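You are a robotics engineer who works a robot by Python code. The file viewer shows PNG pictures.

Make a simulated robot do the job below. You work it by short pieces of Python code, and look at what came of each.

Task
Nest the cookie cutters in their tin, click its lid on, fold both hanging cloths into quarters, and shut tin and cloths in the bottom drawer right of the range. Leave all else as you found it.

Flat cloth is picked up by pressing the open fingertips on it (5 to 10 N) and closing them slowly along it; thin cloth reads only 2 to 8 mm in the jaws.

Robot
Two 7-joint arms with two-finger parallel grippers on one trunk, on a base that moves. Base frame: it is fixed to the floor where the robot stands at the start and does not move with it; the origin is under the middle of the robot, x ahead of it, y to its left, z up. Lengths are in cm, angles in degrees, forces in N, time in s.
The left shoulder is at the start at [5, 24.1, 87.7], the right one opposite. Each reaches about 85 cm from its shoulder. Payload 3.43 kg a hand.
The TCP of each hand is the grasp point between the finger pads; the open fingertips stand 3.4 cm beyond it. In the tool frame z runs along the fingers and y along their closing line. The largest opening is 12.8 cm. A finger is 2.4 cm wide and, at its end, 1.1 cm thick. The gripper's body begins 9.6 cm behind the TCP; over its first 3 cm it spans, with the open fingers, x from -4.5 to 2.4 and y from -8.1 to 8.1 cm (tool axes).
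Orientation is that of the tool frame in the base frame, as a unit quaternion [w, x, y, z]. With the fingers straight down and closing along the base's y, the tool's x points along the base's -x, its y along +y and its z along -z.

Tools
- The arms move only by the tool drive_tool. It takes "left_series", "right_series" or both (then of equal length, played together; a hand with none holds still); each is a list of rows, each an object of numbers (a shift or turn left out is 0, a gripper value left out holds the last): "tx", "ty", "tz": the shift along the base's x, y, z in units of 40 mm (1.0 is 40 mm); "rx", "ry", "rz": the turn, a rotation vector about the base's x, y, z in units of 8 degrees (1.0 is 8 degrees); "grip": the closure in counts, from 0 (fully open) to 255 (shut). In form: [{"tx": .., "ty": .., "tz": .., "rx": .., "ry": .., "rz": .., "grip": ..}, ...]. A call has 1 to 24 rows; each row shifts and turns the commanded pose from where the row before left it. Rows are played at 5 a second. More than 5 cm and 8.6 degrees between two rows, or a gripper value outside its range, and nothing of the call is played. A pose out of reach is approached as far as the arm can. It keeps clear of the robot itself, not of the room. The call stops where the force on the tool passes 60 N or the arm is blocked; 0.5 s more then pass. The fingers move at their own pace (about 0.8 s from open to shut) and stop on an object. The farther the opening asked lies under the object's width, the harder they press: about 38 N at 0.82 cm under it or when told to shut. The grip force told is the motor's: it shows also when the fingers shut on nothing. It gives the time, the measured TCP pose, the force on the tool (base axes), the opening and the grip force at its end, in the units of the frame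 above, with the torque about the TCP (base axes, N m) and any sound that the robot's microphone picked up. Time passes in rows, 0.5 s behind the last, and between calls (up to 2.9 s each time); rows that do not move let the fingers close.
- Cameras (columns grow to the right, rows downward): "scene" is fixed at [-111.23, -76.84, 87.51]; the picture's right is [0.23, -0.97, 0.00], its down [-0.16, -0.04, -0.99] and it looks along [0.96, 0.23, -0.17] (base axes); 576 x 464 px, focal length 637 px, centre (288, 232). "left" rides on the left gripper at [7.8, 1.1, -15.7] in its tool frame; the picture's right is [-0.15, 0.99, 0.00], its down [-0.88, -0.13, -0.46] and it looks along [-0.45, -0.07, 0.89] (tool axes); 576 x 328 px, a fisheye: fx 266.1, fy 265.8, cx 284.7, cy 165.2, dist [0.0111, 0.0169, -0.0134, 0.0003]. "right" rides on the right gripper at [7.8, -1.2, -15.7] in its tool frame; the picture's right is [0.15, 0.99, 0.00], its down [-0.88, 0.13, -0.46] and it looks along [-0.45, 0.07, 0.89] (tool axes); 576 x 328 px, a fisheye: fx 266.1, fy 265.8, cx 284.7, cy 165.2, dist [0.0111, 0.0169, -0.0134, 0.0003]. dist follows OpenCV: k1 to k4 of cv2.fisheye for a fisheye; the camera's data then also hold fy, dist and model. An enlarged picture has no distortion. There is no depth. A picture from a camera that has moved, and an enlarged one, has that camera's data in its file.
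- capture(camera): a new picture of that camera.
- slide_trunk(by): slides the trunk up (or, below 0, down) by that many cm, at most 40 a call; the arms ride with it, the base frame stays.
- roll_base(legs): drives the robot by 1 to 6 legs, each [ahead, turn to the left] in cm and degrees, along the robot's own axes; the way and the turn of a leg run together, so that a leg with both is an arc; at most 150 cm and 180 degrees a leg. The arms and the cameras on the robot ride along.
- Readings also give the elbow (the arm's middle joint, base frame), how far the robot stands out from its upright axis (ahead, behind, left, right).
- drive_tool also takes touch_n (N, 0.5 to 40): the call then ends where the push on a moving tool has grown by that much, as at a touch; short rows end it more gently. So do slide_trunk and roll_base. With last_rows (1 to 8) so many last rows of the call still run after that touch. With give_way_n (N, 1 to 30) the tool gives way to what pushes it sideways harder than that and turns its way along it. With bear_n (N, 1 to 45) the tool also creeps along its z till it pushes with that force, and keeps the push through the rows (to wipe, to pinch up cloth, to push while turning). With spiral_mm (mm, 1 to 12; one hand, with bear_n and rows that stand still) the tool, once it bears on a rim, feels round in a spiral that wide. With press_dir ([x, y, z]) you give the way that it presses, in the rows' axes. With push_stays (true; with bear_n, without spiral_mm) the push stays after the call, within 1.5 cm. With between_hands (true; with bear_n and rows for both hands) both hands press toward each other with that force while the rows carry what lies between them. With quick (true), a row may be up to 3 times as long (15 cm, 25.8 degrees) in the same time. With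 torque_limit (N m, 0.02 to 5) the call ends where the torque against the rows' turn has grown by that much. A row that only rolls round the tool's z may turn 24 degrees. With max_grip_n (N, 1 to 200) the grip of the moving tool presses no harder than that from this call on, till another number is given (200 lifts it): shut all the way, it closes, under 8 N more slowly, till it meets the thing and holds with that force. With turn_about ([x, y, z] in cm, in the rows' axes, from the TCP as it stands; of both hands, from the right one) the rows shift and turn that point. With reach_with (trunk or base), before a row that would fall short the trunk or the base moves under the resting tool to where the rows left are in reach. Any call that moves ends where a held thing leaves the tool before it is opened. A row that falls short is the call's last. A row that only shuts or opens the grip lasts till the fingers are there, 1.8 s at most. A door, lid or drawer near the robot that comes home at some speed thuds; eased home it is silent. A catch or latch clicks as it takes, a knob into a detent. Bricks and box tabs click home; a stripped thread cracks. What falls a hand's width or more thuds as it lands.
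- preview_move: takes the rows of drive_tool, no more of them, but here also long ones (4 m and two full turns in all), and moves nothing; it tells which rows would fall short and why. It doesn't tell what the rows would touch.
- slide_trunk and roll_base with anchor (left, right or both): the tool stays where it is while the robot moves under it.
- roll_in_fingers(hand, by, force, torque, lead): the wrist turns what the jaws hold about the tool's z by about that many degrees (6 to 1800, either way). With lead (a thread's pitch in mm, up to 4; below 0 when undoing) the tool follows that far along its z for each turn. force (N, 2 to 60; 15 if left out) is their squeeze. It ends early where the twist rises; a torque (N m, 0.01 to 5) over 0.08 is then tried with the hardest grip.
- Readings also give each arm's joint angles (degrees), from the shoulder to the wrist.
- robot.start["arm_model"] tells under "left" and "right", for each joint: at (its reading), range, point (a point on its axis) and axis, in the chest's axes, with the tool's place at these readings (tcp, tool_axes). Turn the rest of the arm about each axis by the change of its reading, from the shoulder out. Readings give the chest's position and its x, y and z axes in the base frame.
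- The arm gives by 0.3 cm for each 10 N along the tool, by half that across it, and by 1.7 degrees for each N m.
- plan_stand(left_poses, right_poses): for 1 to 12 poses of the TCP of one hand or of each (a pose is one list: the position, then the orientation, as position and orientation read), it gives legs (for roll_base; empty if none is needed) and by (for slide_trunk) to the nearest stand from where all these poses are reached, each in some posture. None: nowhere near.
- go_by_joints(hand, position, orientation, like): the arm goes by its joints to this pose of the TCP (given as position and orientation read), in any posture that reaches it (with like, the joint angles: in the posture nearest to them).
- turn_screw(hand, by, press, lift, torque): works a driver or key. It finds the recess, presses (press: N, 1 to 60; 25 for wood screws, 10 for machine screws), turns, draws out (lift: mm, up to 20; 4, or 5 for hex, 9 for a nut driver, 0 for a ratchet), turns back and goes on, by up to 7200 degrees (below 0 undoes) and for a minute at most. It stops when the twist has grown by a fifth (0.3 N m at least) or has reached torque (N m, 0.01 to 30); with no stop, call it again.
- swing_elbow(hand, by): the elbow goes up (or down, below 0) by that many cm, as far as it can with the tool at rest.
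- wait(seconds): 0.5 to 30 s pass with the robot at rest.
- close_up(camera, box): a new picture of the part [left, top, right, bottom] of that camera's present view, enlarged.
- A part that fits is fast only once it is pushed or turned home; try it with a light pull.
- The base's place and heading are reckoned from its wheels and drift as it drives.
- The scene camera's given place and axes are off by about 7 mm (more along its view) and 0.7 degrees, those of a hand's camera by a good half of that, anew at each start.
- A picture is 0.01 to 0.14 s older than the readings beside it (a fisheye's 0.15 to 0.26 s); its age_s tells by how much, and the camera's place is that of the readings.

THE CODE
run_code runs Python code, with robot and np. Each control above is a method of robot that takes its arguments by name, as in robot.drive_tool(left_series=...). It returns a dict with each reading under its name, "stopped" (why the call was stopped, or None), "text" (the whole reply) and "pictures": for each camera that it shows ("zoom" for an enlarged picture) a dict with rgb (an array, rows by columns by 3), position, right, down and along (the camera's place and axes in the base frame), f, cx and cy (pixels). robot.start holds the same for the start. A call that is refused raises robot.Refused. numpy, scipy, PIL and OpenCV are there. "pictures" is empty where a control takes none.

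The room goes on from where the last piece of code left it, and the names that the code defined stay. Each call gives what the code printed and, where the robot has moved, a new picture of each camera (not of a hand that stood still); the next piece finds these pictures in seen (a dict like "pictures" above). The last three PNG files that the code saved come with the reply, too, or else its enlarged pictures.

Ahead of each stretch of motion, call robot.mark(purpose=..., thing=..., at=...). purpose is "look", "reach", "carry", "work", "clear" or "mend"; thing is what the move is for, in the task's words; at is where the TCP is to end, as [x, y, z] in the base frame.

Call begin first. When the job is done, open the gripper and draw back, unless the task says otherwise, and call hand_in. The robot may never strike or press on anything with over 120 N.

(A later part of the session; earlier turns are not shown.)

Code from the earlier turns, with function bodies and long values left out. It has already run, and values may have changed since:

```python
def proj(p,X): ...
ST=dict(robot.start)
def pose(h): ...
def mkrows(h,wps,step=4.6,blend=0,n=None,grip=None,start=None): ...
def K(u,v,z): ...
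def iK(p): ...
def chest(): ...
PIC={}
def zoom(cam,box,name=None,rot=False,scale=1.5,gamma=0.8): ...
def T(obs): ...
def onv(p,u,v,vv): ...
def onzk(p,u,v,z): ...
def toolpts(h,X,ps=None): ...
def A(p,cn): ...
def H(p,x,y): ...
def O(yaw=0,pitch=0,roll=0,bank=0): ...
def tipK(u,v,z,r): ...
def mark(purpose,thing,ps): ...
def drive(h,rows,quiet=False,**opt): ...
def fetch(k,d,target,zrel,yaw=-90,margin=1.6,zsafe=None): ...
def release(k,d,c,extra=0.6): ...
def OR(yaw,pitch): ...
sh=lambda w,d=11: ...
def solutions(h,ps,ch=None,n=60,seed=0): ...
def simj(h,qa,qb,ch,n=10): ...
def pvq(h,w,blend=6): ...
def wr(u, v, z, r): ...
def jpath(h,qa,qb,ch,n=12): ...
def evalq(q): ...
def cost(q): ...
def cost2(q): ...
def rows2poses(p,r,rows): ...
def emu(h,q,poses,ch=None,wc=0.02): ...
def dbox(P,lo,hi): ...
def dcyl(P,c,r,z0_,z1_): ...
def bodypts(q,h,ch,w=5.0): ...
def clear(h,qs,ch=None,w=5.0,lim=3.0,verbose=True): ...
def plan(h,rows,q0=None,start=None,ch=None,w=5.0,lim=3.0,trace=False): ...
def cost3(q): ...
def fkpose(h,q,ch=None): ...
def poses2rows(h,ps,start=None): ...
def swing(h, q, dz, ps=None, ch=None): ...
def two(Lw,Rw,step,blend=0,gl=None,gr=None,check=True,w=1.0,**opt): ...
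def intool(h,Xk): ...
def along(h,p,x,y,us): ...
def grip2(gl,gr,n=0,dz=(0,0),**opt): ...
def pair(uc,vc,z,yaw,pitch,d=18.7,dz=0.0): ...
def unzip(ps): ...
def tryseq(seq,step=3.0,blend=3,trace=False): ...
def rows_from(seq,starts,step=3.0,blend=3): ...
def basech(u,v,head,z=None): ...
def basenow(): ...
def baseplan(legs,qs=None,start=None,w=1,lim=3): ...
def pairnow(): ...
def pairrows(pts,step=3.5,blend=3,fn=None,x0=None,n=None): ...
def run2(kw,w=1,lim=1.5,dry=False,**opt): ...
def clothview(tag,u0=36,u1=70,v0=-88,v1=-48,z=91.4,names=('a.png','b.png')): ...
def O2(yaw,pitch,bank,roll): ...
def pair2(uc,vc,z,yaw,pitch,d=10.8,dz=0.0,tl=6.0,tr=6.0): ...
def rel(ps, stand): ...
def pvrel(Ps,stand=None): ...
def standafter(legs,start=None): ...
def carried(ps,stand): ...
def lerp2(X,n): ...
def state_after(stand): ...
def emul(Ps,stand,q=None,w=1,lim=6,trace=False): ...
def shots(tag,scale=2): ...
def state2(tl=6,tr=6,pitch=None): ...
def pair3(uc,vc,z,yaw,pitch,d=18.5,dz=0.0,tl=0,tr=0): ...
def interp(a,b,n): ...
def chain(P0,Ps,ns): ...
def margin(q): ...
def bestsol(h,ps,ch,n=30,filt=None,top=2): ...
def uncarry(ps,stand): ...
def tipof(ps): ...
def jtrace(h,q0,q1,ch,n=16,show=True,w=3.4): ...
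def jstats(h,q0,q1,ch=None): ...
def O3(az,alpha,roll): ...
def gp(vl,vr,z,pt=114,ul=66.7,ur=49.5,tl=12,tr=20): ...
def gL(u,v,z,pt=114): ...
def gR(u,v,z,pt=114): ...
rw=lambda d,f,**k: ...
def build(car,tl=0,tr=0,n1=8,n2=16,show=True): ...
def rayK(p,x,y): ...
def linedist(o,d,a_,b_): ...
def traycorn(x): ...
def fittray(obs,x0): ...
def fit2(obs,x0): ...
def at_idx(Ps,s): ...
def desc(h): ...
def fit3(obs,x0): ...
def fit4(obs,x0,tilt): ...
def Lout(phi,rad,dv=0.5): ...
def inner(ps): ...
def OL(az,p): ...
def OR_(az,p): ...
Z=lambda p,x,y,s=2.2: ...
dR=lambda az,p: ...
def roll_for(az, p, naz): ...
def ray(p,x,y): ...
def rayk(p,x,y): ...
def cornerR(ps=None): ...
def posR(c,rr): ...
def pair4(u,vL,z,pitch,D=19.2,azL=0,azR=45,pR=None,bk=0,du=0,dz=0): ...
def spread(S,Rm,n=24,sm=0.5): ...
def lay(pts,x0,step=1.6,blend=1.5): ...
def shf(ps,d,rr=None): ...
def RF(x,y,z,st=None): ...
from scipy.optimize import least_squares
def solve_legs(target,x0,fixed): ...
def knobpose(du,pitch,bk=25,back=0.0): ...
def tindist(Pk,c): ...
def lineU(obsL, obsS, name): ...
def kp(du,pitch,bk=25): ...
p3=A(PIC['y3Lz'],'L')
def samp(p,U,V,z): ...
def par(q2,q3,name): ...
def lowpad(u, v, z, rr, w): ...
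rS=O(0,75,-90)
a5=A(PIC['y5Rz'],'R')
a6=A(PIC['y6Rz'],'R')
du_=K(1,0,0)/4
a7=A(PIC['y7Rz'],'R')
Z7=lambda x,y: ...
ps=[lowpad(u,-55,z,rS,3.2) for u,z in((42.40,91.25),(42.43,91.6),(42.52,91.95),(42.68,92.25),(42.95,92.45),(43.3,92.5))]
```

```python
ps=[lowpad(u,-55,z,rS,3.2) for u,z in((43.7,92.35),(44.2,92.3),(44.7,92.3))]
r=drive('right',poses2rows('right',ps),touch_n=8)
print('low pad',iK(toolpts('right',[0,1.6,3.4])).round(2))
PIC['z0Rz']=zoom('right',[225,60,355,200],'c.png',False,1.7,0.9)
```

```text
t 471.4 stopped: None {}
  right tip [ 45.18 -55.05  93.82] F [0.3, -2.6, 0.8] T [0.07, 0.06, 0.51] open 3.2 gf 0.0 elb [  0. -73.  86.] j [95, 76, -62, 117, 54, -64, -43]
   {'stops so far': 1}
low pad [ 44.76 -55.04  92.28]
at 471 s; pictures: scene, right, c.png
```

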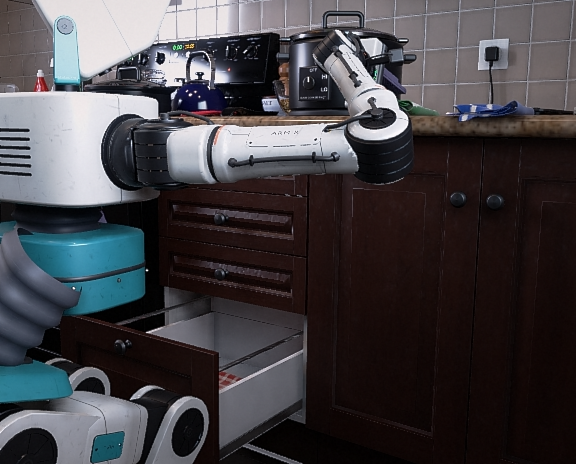

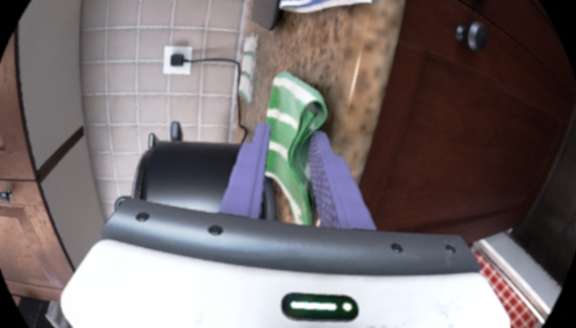

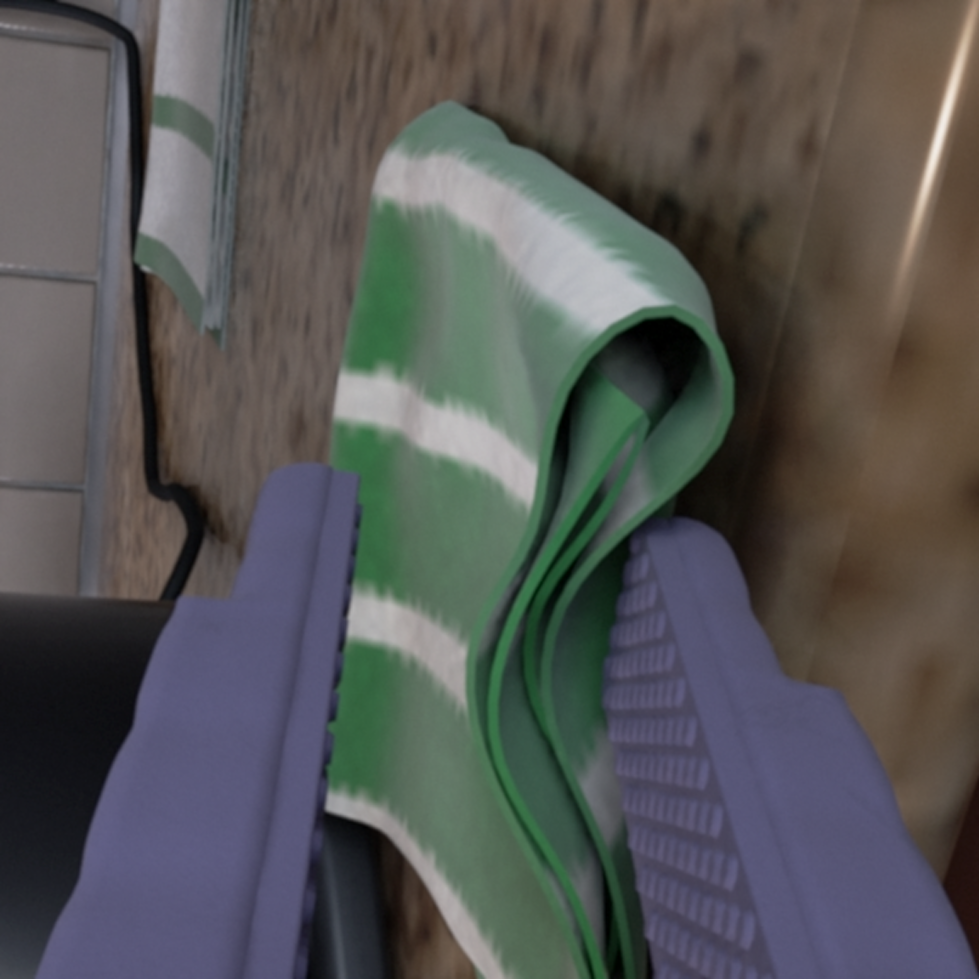

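```python
p=robot.capture(camera='scene')['pictures']['scene']; c=proj(p,K(46,-55,93)); print(c)
PIC['z0S']=zoom('scene',[c[0]-40,c[1]-35,c[0]+50,c[1]+35],'a.png',False,1.8,0.8)
PIC['z0Rz2']=zoom('right',[270,110,330,175],'b.png',False,1.7,0.8)
a=A(PIC['z0Rz'],'R')
for pt in([1.2,1.6,3.4],[-1.2,1.6,3.4],[1.2,1.6,2.4],[-1.2,1.6,2.4],[0,0.8,3.4],[0,0.8,2.4],[0,0.8,4.4]):
    print(pt,((proj(a,toolpts('right',pt))+0.27)*1.7).round(0))
for nm,x,y in(('top stripe a',533,505),('top stripe2 a',468,650),('top stripe2 b',466,712),('bottom stripe2',585,790),('inner fold',643,412)):
    print(nm,[ (v,onv(a,x/1.7,y/1.7,v).round(2).tolist()) for v in {'top stripe a':(-54.8,-54.4),'top stripe2 a':(-52.2,-51.8),'top stripe2 b':(-51.2,-50.8),'bottom stripe2':(-52,-51.5),'inner fold':(-57.6,-57.2)}[nm]])
```

```text
[396.51  96.5 ]
[1.2, 1.6, 3.4] [629. 509.]
[-1.2, 1.6, 3.4] [591. 690.]
[1.2, 1.6, 2.4] [637. 539.]
[-1.2, 1.6, 2.4] [597. 726.]
[0, 0.8, 3.4] [545. 592.]
[0, 0.8, 2.4] [549. 625.]
[0, 0.8, 4.4] [542. 563.]
top stripe a [(-54.8, [48.72, -54.8, 92.0]), (-54.4, [49.83, -54.4, 91.58])]
top stripe2 a [(-52.2, [49.38, -52.2, 92.37]), (-51.8, [50.24, -51.8, 92.07])]
top stripe2 b [(-51.2, [49.27, -51.2, 92.27]), (-50.8, [50.06, -50.8, 92.0])]
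bottom stripe2 [(-52, [45.46, -52.0, 91.76]), (-51.5, [46.34, -51.5, 91.37])]
inner fold [(-57.6, [44.15, -57.6, 92.61]), (-57.2, [45.52, -57.2, 92.01])]
at 471 s; pictures: a.png, b.png
```

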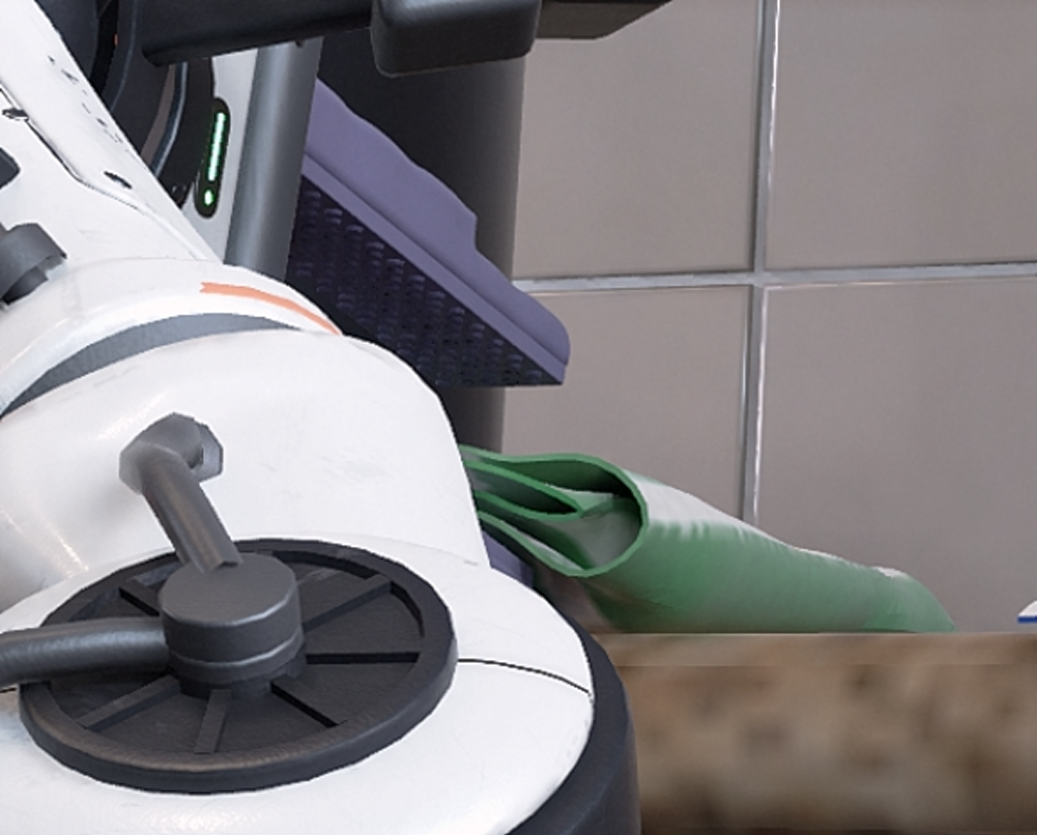

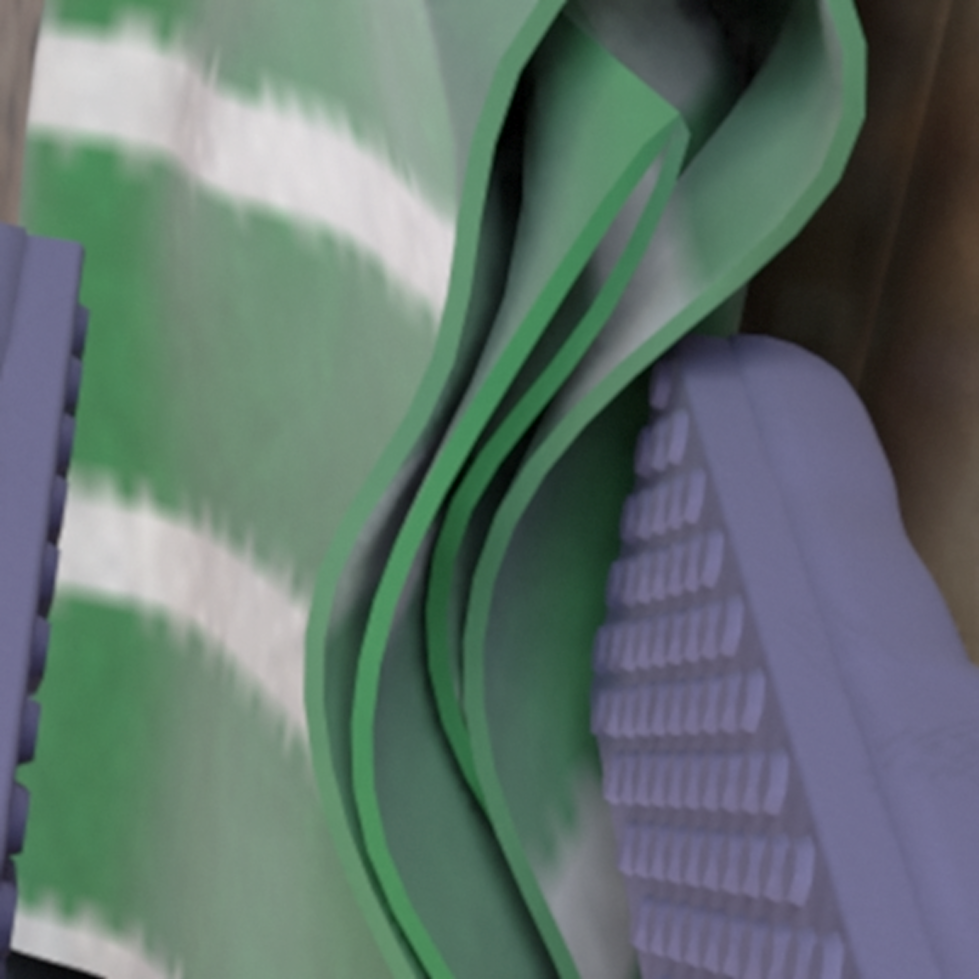

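```python
r=drive('right',[rw(du_,0.4,grip=255),rw(du_,0.35),dict(tx=0.0),dict(tx=0.0),dict(tx=0.0)])
PIC['z1Rz']=zoom('right',[225,60,355,200],'c.png',False,1.7,0.9)
PIC['z1S']=zoom('scene',[c[0]-40,c[1]-35,c[0]+50,c[1]+35],'a.png',False,1.8,0.8)
PIC['z1Rz2']=zoom('right',[260,105,320,170],'b.png',False,1.7,0.8)
```

```text
t 472.5 stopped: None {}
  right tip [ 45.91 -54.96  93.85] F [0.6, -2.3, 1.1] T [0.1, -0.06, 0.27] open 0.4 gf 37.9 elb [  1. -73.  86.] j [95, 75, -62, 116, 54, -64, -43]
   {'left_mean force': [1.86, 0.33, -0.55], 'right_mean force': [0.94, -2.37, 0.99], 'stops so far': 1}
at 473 s; pictures: scene, right, c.png, a.png, b.png
```

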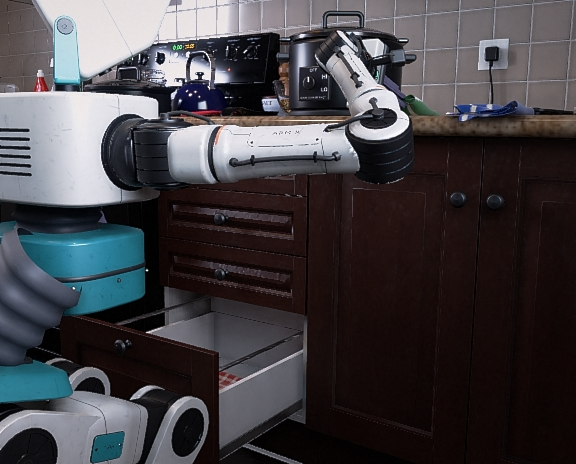

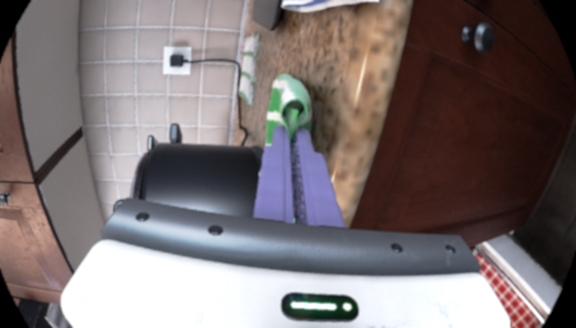

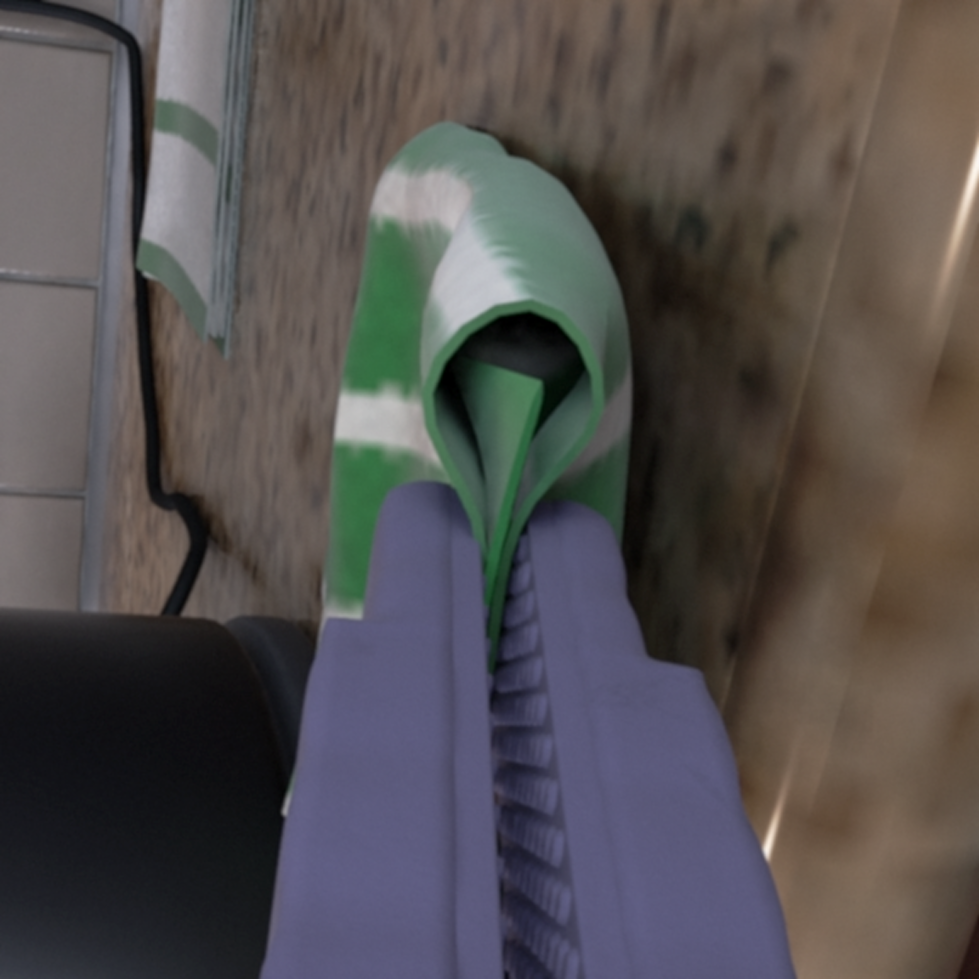

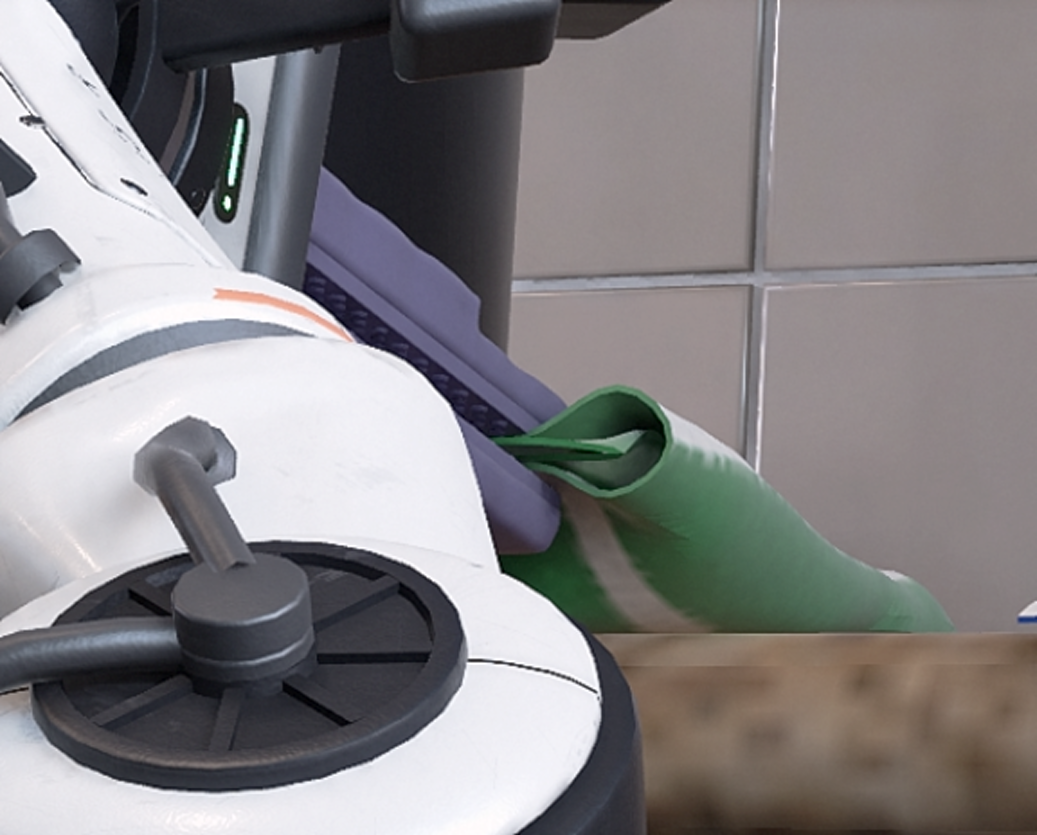

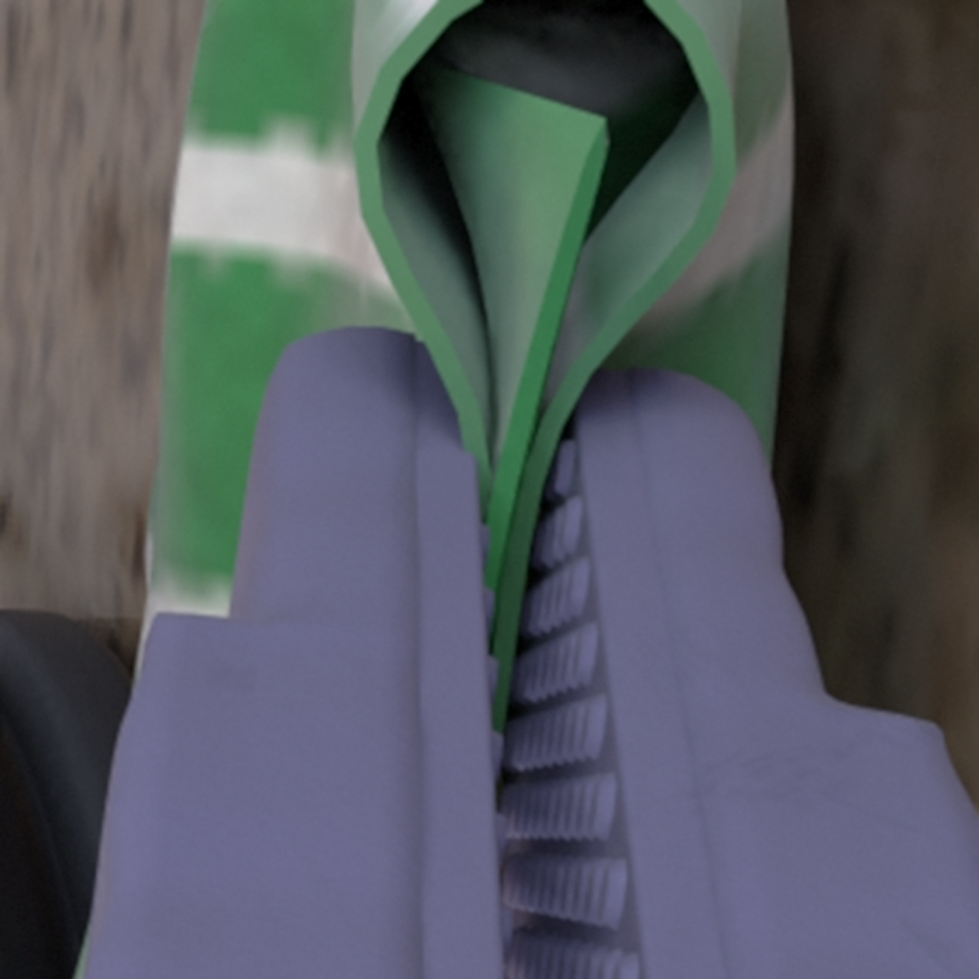

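```python
mark('carry','green cloth',tipK(35.3,-4.8,22.5,O(12,26,-90,14)))
rows=mkrows('right',[tipK(42.5,-54.8,96.5,O(0,74,-90)),tipK(37.5,-54,102,O(0,70,-90))],step=2.0,blend=2)
plan('right',rows,w=0.5,lim=2)
tx=robot.preview_move(right_series=rows)['text']; print(tx[:100])
r=drive('right',rows)
PIC['z2Rz']=zoom('right',[225,60,355,200],'c.png',False,1.7,0.9)
p=robot.capture(camera='scene')['pictures']['scene']; c=proj(p,K(44,-54,98))
PIC['z2S']=zoom('scene',[c[0]-55,c[1]-45,c[0]+55,c[1]+45],'a.png',False,1.8,0.8)
```

```text
right 8 rows; max err 0.0 0.0 end q [111.  71. -54. 115.  70. -88. -49.] elbow [  2. -72.  90.]
   right close: {('fingers', 'counter'): (1.9, 0)}
every row is in reach
t 474.5 stopped: None {}
  right tip [ 37.45 -54.06 102.04] F [0.8, -1.7, -0.6] T [0.0, -0.23, 0.19] open 0.4 gf 37.7 elb [  2. -72.  89.] j [109, 71, -52, 115, 70, -88, -49]
   {'stops so far': 1}
at 475 s; pictures: scene, right, c.png, a.png
```

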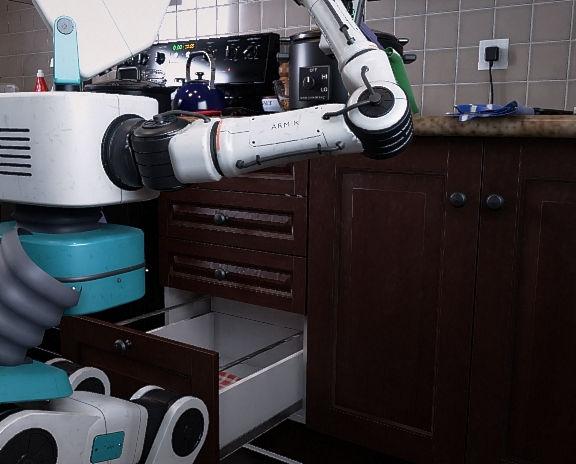

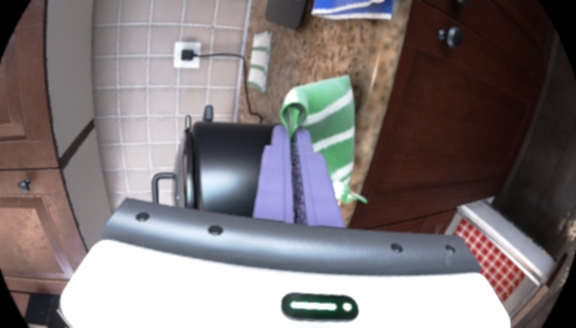

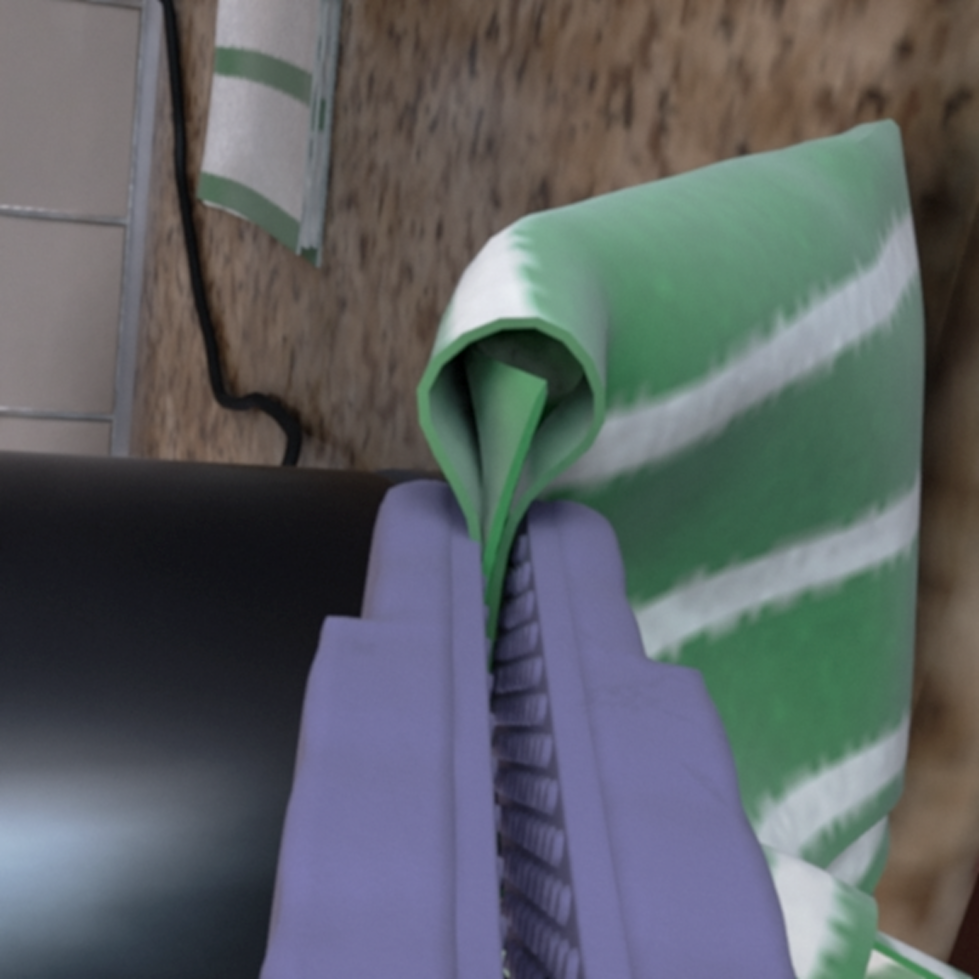

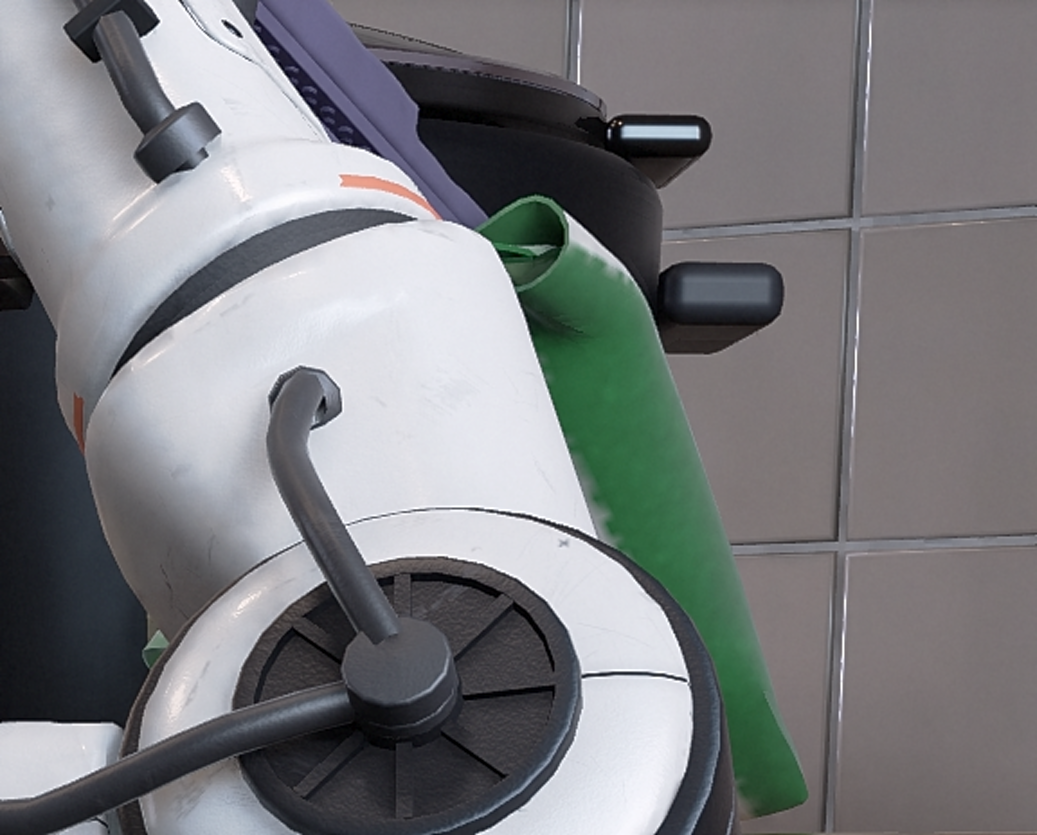

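```python
PIC['z2Rz2']=zoom('right',[270,60,420,235],'b.png',False,1.8,0.9)
```

```text
at 475 s; pictures: b.png
```

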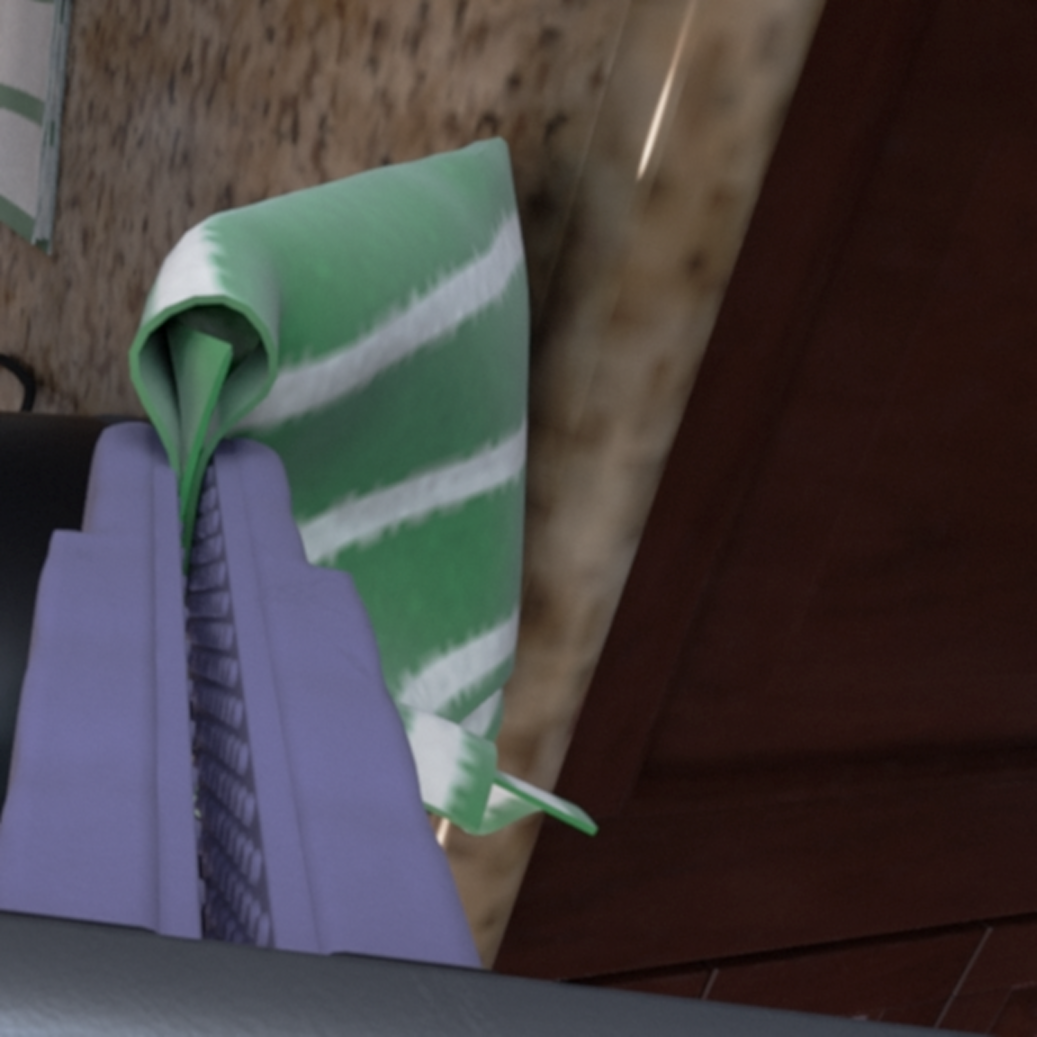

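```python
wps=[tipK(32.5,-51,103,O(0,68,-90)),tipK(31,-33,85,O(8,60,-90,4)),tipK(34,-12,63,O(16,52,-90,10)),tipK(39,-3,46,O(22,50,-90,14))]
rows=mkrows('right',wps,step=4.0,blend=6); print(len(rows))
q,ps=plan('right',rows,w=0.5,lim=4)
oR=emu('right',ST['right_joint angles'],rows2poses(*pose('right'),rows),None,0.003); ch=chest()
A_=bodypts(np.array(ST['left_joint angles']),'left',ch,4.5)
print([round(min((np.linalg.norm(X[:,None]-Y[None],axis=2).min()-ra-rb) for k,(X,ra) in bodypts(b[0],'right',ch,1).items() for k2,(Y,rb) in A_.items()),1) for b in oR][-8:])
print(np.array([b[0] for b in oR]).round(0)[::3])
lay_=[tipK(46.5,1,35,O(22,52,-90,14)),tipK(41.5,-1,27,O(22,42,-90,14)),tipK(38,-5.5,22.5,O(20,33,-90,12))]
rows2=mkrows('right',lay_,step=3,blend=2,start=ps); plan('right',rows2,q0=q,start=ps,w=0.5,lim=3.5,trace=True)
print(robot.preview_move(right_series=rows)['text'][:200])
print(robot.preview_move(right_series=poses2rows('right',wps+lay_))['text'][:300])
```

```text
22
right 22 rows; max err 0.0 0.0 end q [  66.    5. -102.   84.   14.  -53.    7.] elbow [ 18. -43.  71.]
   right close: {}
[np.float64(23.0), np.float64(20.8), np.float64(18.9), np.float64(17.7), np.float64(17.2), np.float64(17.0), np.float64(17.0), np.float64(17.1)]
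[[ 111.   70.  -52.  116.   71.  -91.  -48.]
 [ 113.   65.  -53.  128.   75.  -97.  -33.]
 [ 107.   57.  -60.  139.   69.  -96.  -15.]
 [ 100.   44.  -72.  141.   55.  -95.   -2.]
 [  92.   30.  -85.  134.   40.  -91.    6.]
 [  83.   19.  -93.  121.   28.  -82.    8.]
 [  73.   11.  -99.  102.   19.  -66.    8.]
 [  66.    5. -102.   84.   14.  -53.    7.]]
right 12 rows; max err 3.0 2.1 end q [  45.  -17. -102.   20.   45.  -20.  -34.] elbow [ 10. -32.  64.]
      [  65.    4. -102.   81.   14.  -51.    7.] [ 18. -43.  71.] [ 22. -14.  62.]
      [  63.    1. -102.   73.   12.  -47.    7.] [ 18. -41.  70.] [ 23. -14.  60.]
      [  61.   -3. -102.   64.   11.  -41.    7.] [ 17. -39.  69.] [ 25. -13.  57.]
      [  58.   -7. -103.   53.    9.  -35.    7.] [ 16. -37.  68.] [ 26. -12.  55.]
      [  55.  -14. -103.   38.    8.  -27.    6.] [ 14. -34.  67.] [ 27. -11.  53.]
      [  53.  -20. -104.   24.   11.  -19.    3.] [ 12. -31.  67.] [ 28. -11.  51.]
      [  51.  -21. -105.   19.   18.  -16.   -3.] [ 11. -30.  66.] [ 27. -11.  49.]
      [  48.  -22. -105.   13.   30.  -13.  -16.] [ 10. -30.  65.] [ 28. -13.  47.]
      [  46.  -22. -103.   10.   41.  -13.  -29.] [  9. -30.  65.] [ 27. -15.  46.]
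      [  46.  -20. -103.   16.   42.  -16.  -31.] [ 10. -30.  64.] [ 26. -14.  46.]
      [  46.  -18. -102.   19.   44.  -19.  -33.] [ 10. -32.  64.] [ 26. -15.  45.]
      [  45.  -17. -102.   20.   45.  -20.  -34.] [ 10. -32.  64.] [ 26. -15.  45.]
   right close: {('forearm', 'panel'): (3.3, 11), ('body', 'cabinet'): (1.9, 4), ('body', 'knobs'): (1.7, 4), ('fingers', 'cabinet'): (1.0, 5), ('fingers', 'dfloor'): (3.0, 11)}
every row is in reach
right hand would fall short: row 5, 6, 7 (row 5: the arm would meet the robot's body; short by 1.8 cm and 0.0 degrees; no clear posture reaches the last pose from here; it does with the base 10.0 cm ahead and 0.0 to the left; with reach_with the robot looks for a place from which the rows are in rea
at 475 s; pictures: scene
```

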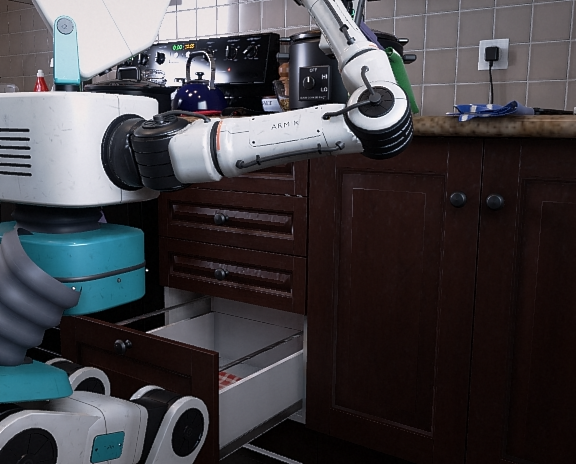

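```python
import re
def pvok(pre,tgt,h='right'):
    tx=robot.preview_move(**{h+'_series':poses2rows(h,pre+tgt)})['text']
    if 'every row' in tx: return 'ok'
    m=re.search(r'short by ([\d.]+) cm',tx); return ('B' if 'body' in tx[:200] else 'R')+(m.group(1) if m else '?')
def wristof(ps): return iK(ps[0]-ps[1].apply([0,0,26.6]))
pre=[wps[1],wps[2]]
rr_=O(20,33,-90,12); d_=tipof((np.zeros(3),rr_))-wristof((np.zeros(3),rr_))
for z in(46,49,53):
    for u in(21,24,27):
        print('wrist z',z,'u',u,[(v,pvok(pre,[tipK(*(np.array([u,v,z])+d_),rr_)])) for v in(-9,-12,-15,-18,-21)])
```

```text
wrist z 46 u 21 [(-9, 'B6.7'), (-12, 'B3.5'), (-15, 'ok'), (-18, 'ok'), (-21, 'ok')]
wrist z 46 u 24 [(-9, 'B8.0'), (-12, 'B5.2'), (-15, 'B2.5'), (-18, 'ok'), (-21, 'ok')]
wrist z 46 u 27 [(-9, 'B9.4'), (-12, 'B6.9'), (-15, 'B4.4'), (-18, 'B2.1'), (-21, 'ok')]
wrist z 49 u 21 [(-9, 'B4.8'), (-12, 'B1.5'), (-15, 'ok'), (-18, 'ok'), (-21, 'ok')]
wrist z 49 u 24 [(-9, 'B5.9'), (-12, 'B3.1'), (-15, 'ok'), (-18, 'ok'), (-21, 'ok')]
wrist z 49 u 27 [(-9, 'B7.3'), (-12, 'B4.7'), (-15, 'B2.2'), (-18, 'ok'), (-21, 'ok')]
wrist z 53 u 21 [(-9, 'B2.1'), (-12, 'ok'), (-15, 'ok'), (-18, 'ok'), (-21, 'ok')]
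wrist z 53 u 24 [(-9, 'B3.4'), (-12, 'B0.5'), (-15, 'ok'), (-18, 'ok'), (-21, 'ok')]
wrist z 53 u 27 [(-9, 'B4.8'), (-12, 'B2.0'), (-15, 'ok'), (-18, 'ok'), (-21, 'ok')]
at 475 s; pictures: scene
```

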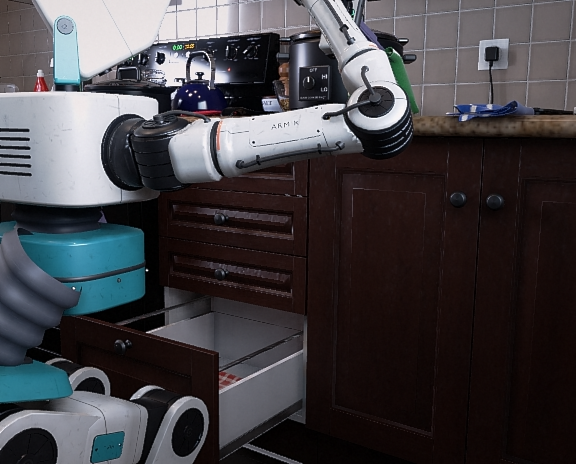

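```python
pS=robot.capture(camera='scene')['pictures']['scene']
PIC['knS']=zoom('scene',[20,330,240,464],'a.png',False,1.8,0.8)
PIC['knL']=zoom('left',[440,150,576,300],'b.png',False,1.8,0.8)
print(basenow(), ST['robot x, y, heading'])
for z in(24,28,32): print(z,[onzk(p3,x/2,y/2,z).round(1).tolist() for x,y in((437,1095),(770,1062),(835,1140))])
```

```text
(np.float64(-16.098704007233376), np.float64(-20.2382368127139), np.float64(2.8716995327103234)) [-22.19, -13.53, -17.6]
24 [[-4.5, -16.3, 24.0], [0.4, -45.1, 24.0], [-7.5, -53.8, 24.0]]
28 [[-2.1, -14.7, 28.0], [2.5, -41.6, 28.0], [-4.8, -49.7, 28.0]]
32 [[0.4, -13.1, 32.0], [4.6, -38.1, 32.0], [-2.2, -45.7, 32.0]]
at 475 s; pictures: a.png, b.png
```

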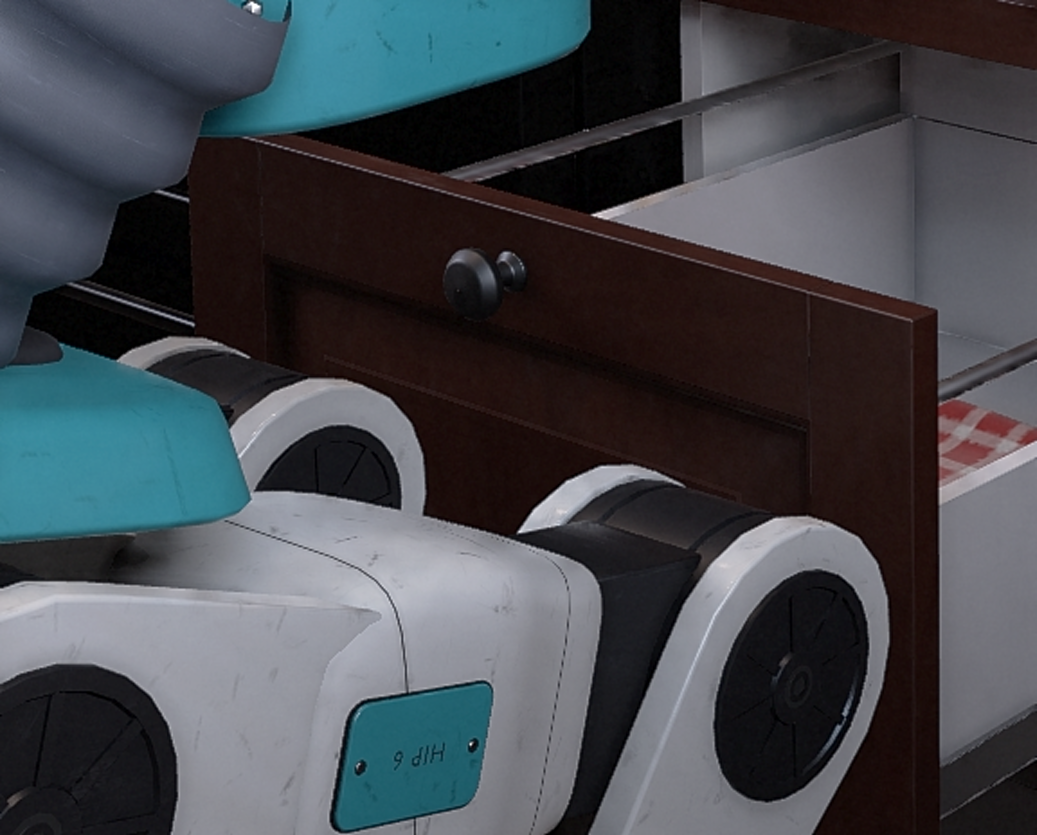

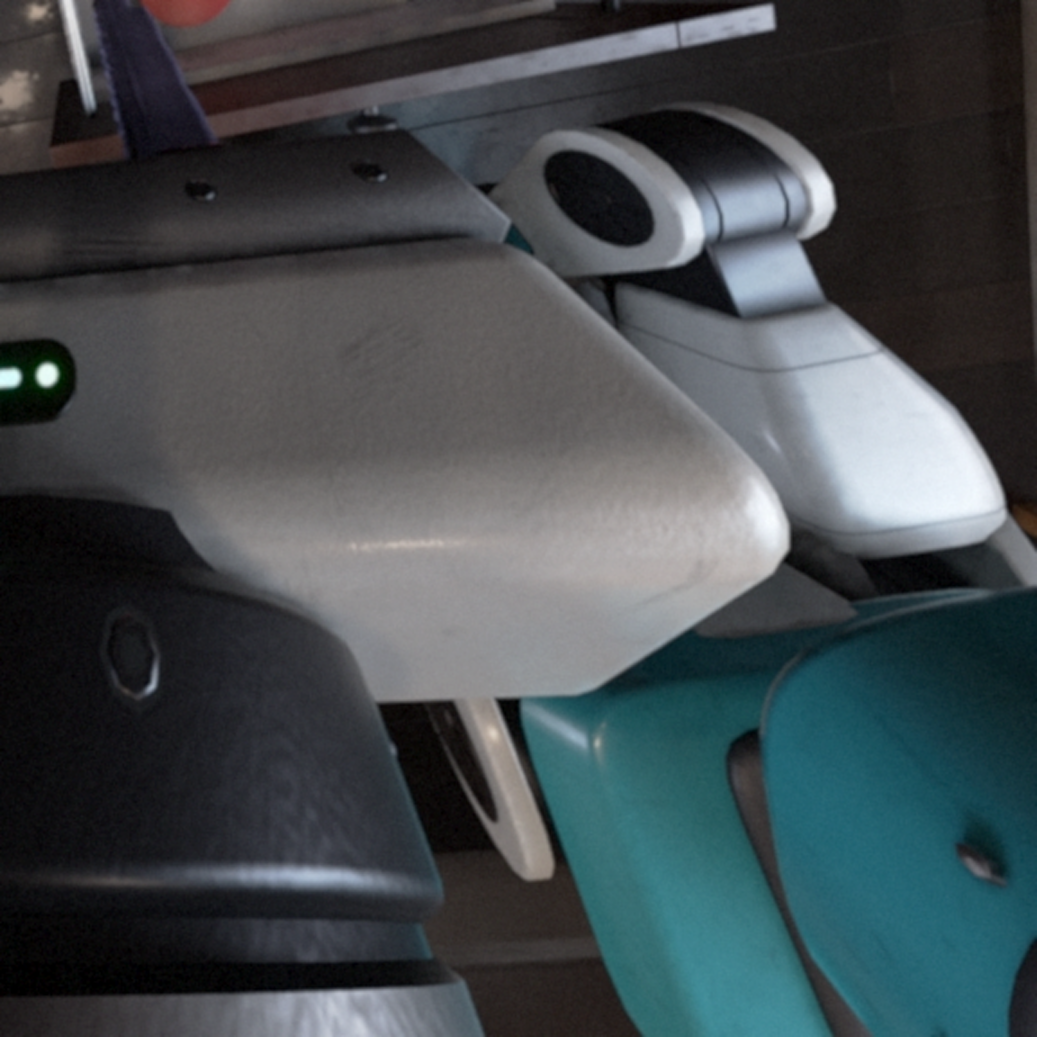

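```python
kS=PIC['knS']; kL=A(PIC['knL'],'L')
# outer disc centre in the scene; inner disc centre in the left view; both on the same axle (along the robot's y)
hd=np.radians(basenow()[2]); ex=np.array([np.cos(hd),np.sin(hd),0]); ey=np.array([-np.sin(hd),np.cos(hd),0]); c0=np.array([*basenow()[:2],0])
def RP(x,y,z): return K(*(c0+ex*x+ey*y+[0,0,z]))
def res(x):
    return np.concatenate([proj(kS,RP(x[0],x[2],x[1]))-np.array([798,686])/1.8,proj(kL,RP(x[0],x[3],x[1]))-np.array([600,198])/1.8,[(proj(kS,RP(x[0],-x[3],x[1]))-np.array([335,522])/1.8)[0]]])
s=least_squares(res,[15,28,-25,-14]); print(s.x.round(1),s.fun.round(1))
x0,z0,yo,yi=s.x
print('radius px',proj(kS,RP(x0,yo,z0+6))*1.8,proj(kS,RP(x0+6,yo,z0))*1.8)
for a in(0,12,15,18):
    h_=hd+np.radians(a); xf=x0+6.3
    print(a,[(round(c0[0]+xf*np.cos(h_)-y*np.sin(h_),1),round(c0[1]+xf*np.sin(h_)+y*np.cos(h_),1)) for y in(yo,yi)])
```

```text
[ 15.3  34.3 -18.8  -6.8] [  1.7  -5.5 -11.1  -2.5  -7.4]
radius px [796.95 524.61] [900.48 613.61]
0 [(np.float64(6.4), np.float64(-38.0)), (np.float64(5.8), np.float64(-26.0))]
12 [(np.float64(9.6), np.float64(-32.9)), (np.float64(6.6), np.float64(-21.3))]
15 [(np.float64(10.3), np.float64(-31.5)), (np.float64(6.6), np.float64(-20.1))]
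18 [(np.float64(10.8), np.float64(-30.1)), (np.float64(6.5), np.float64(-18.9))]
at 475 s; pictures: none, as the robot has not moved
```

```python
st=standafter([(0,14)]); print(st)
chT=basech(*st)
def pvst(Ps,h='right'):
    tx=robot.preview_move(**{h+'_series':poses2rows(h,[rel(p,st) for p in Ps])})['text']; return tx[:170]
hov=tipK(36,-6,60,O(10,52,-90,8))
layG=[tipK(40,-1,44,O(10,52,-90,14)),tipK(46,0.5,35,O(10,52,-90,15)),tipK(40.5,-1,27,O(10,40,-90,15)),tipK(37,-5,22.5,O(8,29,-90,12))]
pre_=[carried(wps[1],st),hov]
print('green',pvst(pre_+layG))
layB=[tipK(39,-16,44,O(0,52,-90)),tipK(46,-15,35,O(0,52,-90)),tipK(40.5,-15.5,27,O(0,40,-90)),tipK(37,-16.5,22.5,O(0,29,-90))]
print('blue',pvst(pre_+layB))
print('blue pick',pvst([tipK(31,-60,90,O(0,75,-90)),tipK(38,-72,92,O(0,75,-90)),tipK(45,-72,94,O(0,75,-90))]))
for bk in(25,15,35): print('knob',bk,pvst(pre_+[tipK(20,-10,52,O(0,10,-20,20)),knobpose(-33.4,2,bk,5),knobpose(-33.4,2,bk)]))
hov0=rel(hov,st); print(tipof(hov0))
wps2=[wps[0],tipK(31,-38,84,O(0,60,-90,4)),hov0]
rows=mkrows('right',wps2,step=4.0,blend=6); q,ps=plan('right',rows,w=0.5,lim=4); print(robot.preview_move(right_series=rows)['text'][:100])
rows2=mkrows('right',layG,step=3,blend=2,start=hov); plan('right',rows2,q0=q,start=hov,ch=chT,w=0.5,lim=3.5,trace=True)
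baseplan([(0,14)],qs={'left':ST['left_joint angles'],'right':q},lim=5)
```

```text
(np.float64(-16.098704007233376), np.float64(-20.2382368127139), np.float64(16.871699532710327))
green every row is in reach
blue every row is in reach
blue pick every row is in reach
knob 25 every row is in reach
knob 15 every row is in reach
knob 35 every row is in reach
[ 37.9  -19.03  60.  ]
right 17 rows; max err 0.4 0.9 end q [ 81.  17. -97. 114.  27. -94.  20.] elbow [ 20. -50.  80.]
   right close: {}
every row is in reach
right 17 rows; max err 0.0 0.0 end q [  51.    2. -107.   50.   27.  -39.   11.] elbow [ 18. -34.  64.]
      [ 80.  16. -98. 112.  25. -92.  20.] [ 26. -40.  79.] [ 16. -12.  75.]
      [  78.   15. -100.  109.   23.  -89.   21.] [ 26. -39.  78.] [ 16. -11.  73.]
      [  76.   14. -101.  105.   20.  -86.   23.] [ 26. -39.  76.] [ 17. -11.  70.]
      [  73.   13. -103.  100.   17.  -82.   24.] [ 25. -38.  75.] [ 18. -10.  68.]
      [  70.   12. -104.   95.   14.  -78.   26.] [ 25. -38.  73.] [ 19. -10.  65.]
      [  68.   10. -105.   90.   11.  -74.   27.] [ 24. -37.  72.] [19. -9. 62.]
      [  65.    9. -106.   84.    9.  -69.   28.] [ 23. -36.  71.] [20. -9. 60.]
      [  63.    7. -106.   76.    7.  -64.   29.] [ 22. -36.  70.] [22. -8. 57.]
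      [  61.    4. -106.   68.    6.  -59.   29.] [ 22. -35.  69.] [23. -8. 55.]
      [  59.    2. -106.   59.    5.  -53.   30.] [ 20. -33.  68.] [25. -8. 53.]
      [  57.   -0. -106.   53.    5.  -48.   29.] [ 20. -32.  67.] [25. -8. 51.]
      [  55.   -0. -106.   52.    7.  -45.   28.] [ 19. -33.  66.] [25. -8. 49.]
      [  53.   -0. -107.   50.   10.  -43.   26.] [ 19. -33.  65.] [25. -9. 48.]
      [  52.   -0. -107.   49.   14.  -41.   23.] [ 18. -33.  65.] [ 24. -10.  47.]
      [  51.    1. -107.   50.   20.  -40.   18.] [ 18. -34.  65.] [ 24. -11.  46.]
      [  51.    2. -107.   50.   25.  -39.   14.] [ 18. -34.  64.] [ 25. -11.  46.]
      [  51.    2. -107.   50.   27.  -39.   11.] [ 18. -34.  64.] [ 25. -12.  46.]
   right close: {('fingers', 'cabinet'): (1.7, 10), ('fingers', 'dfloor'): (3.1, 16)}
base -> -16.1 -20.2 16.9 close: {}
at 475 s; pictures: scene
```

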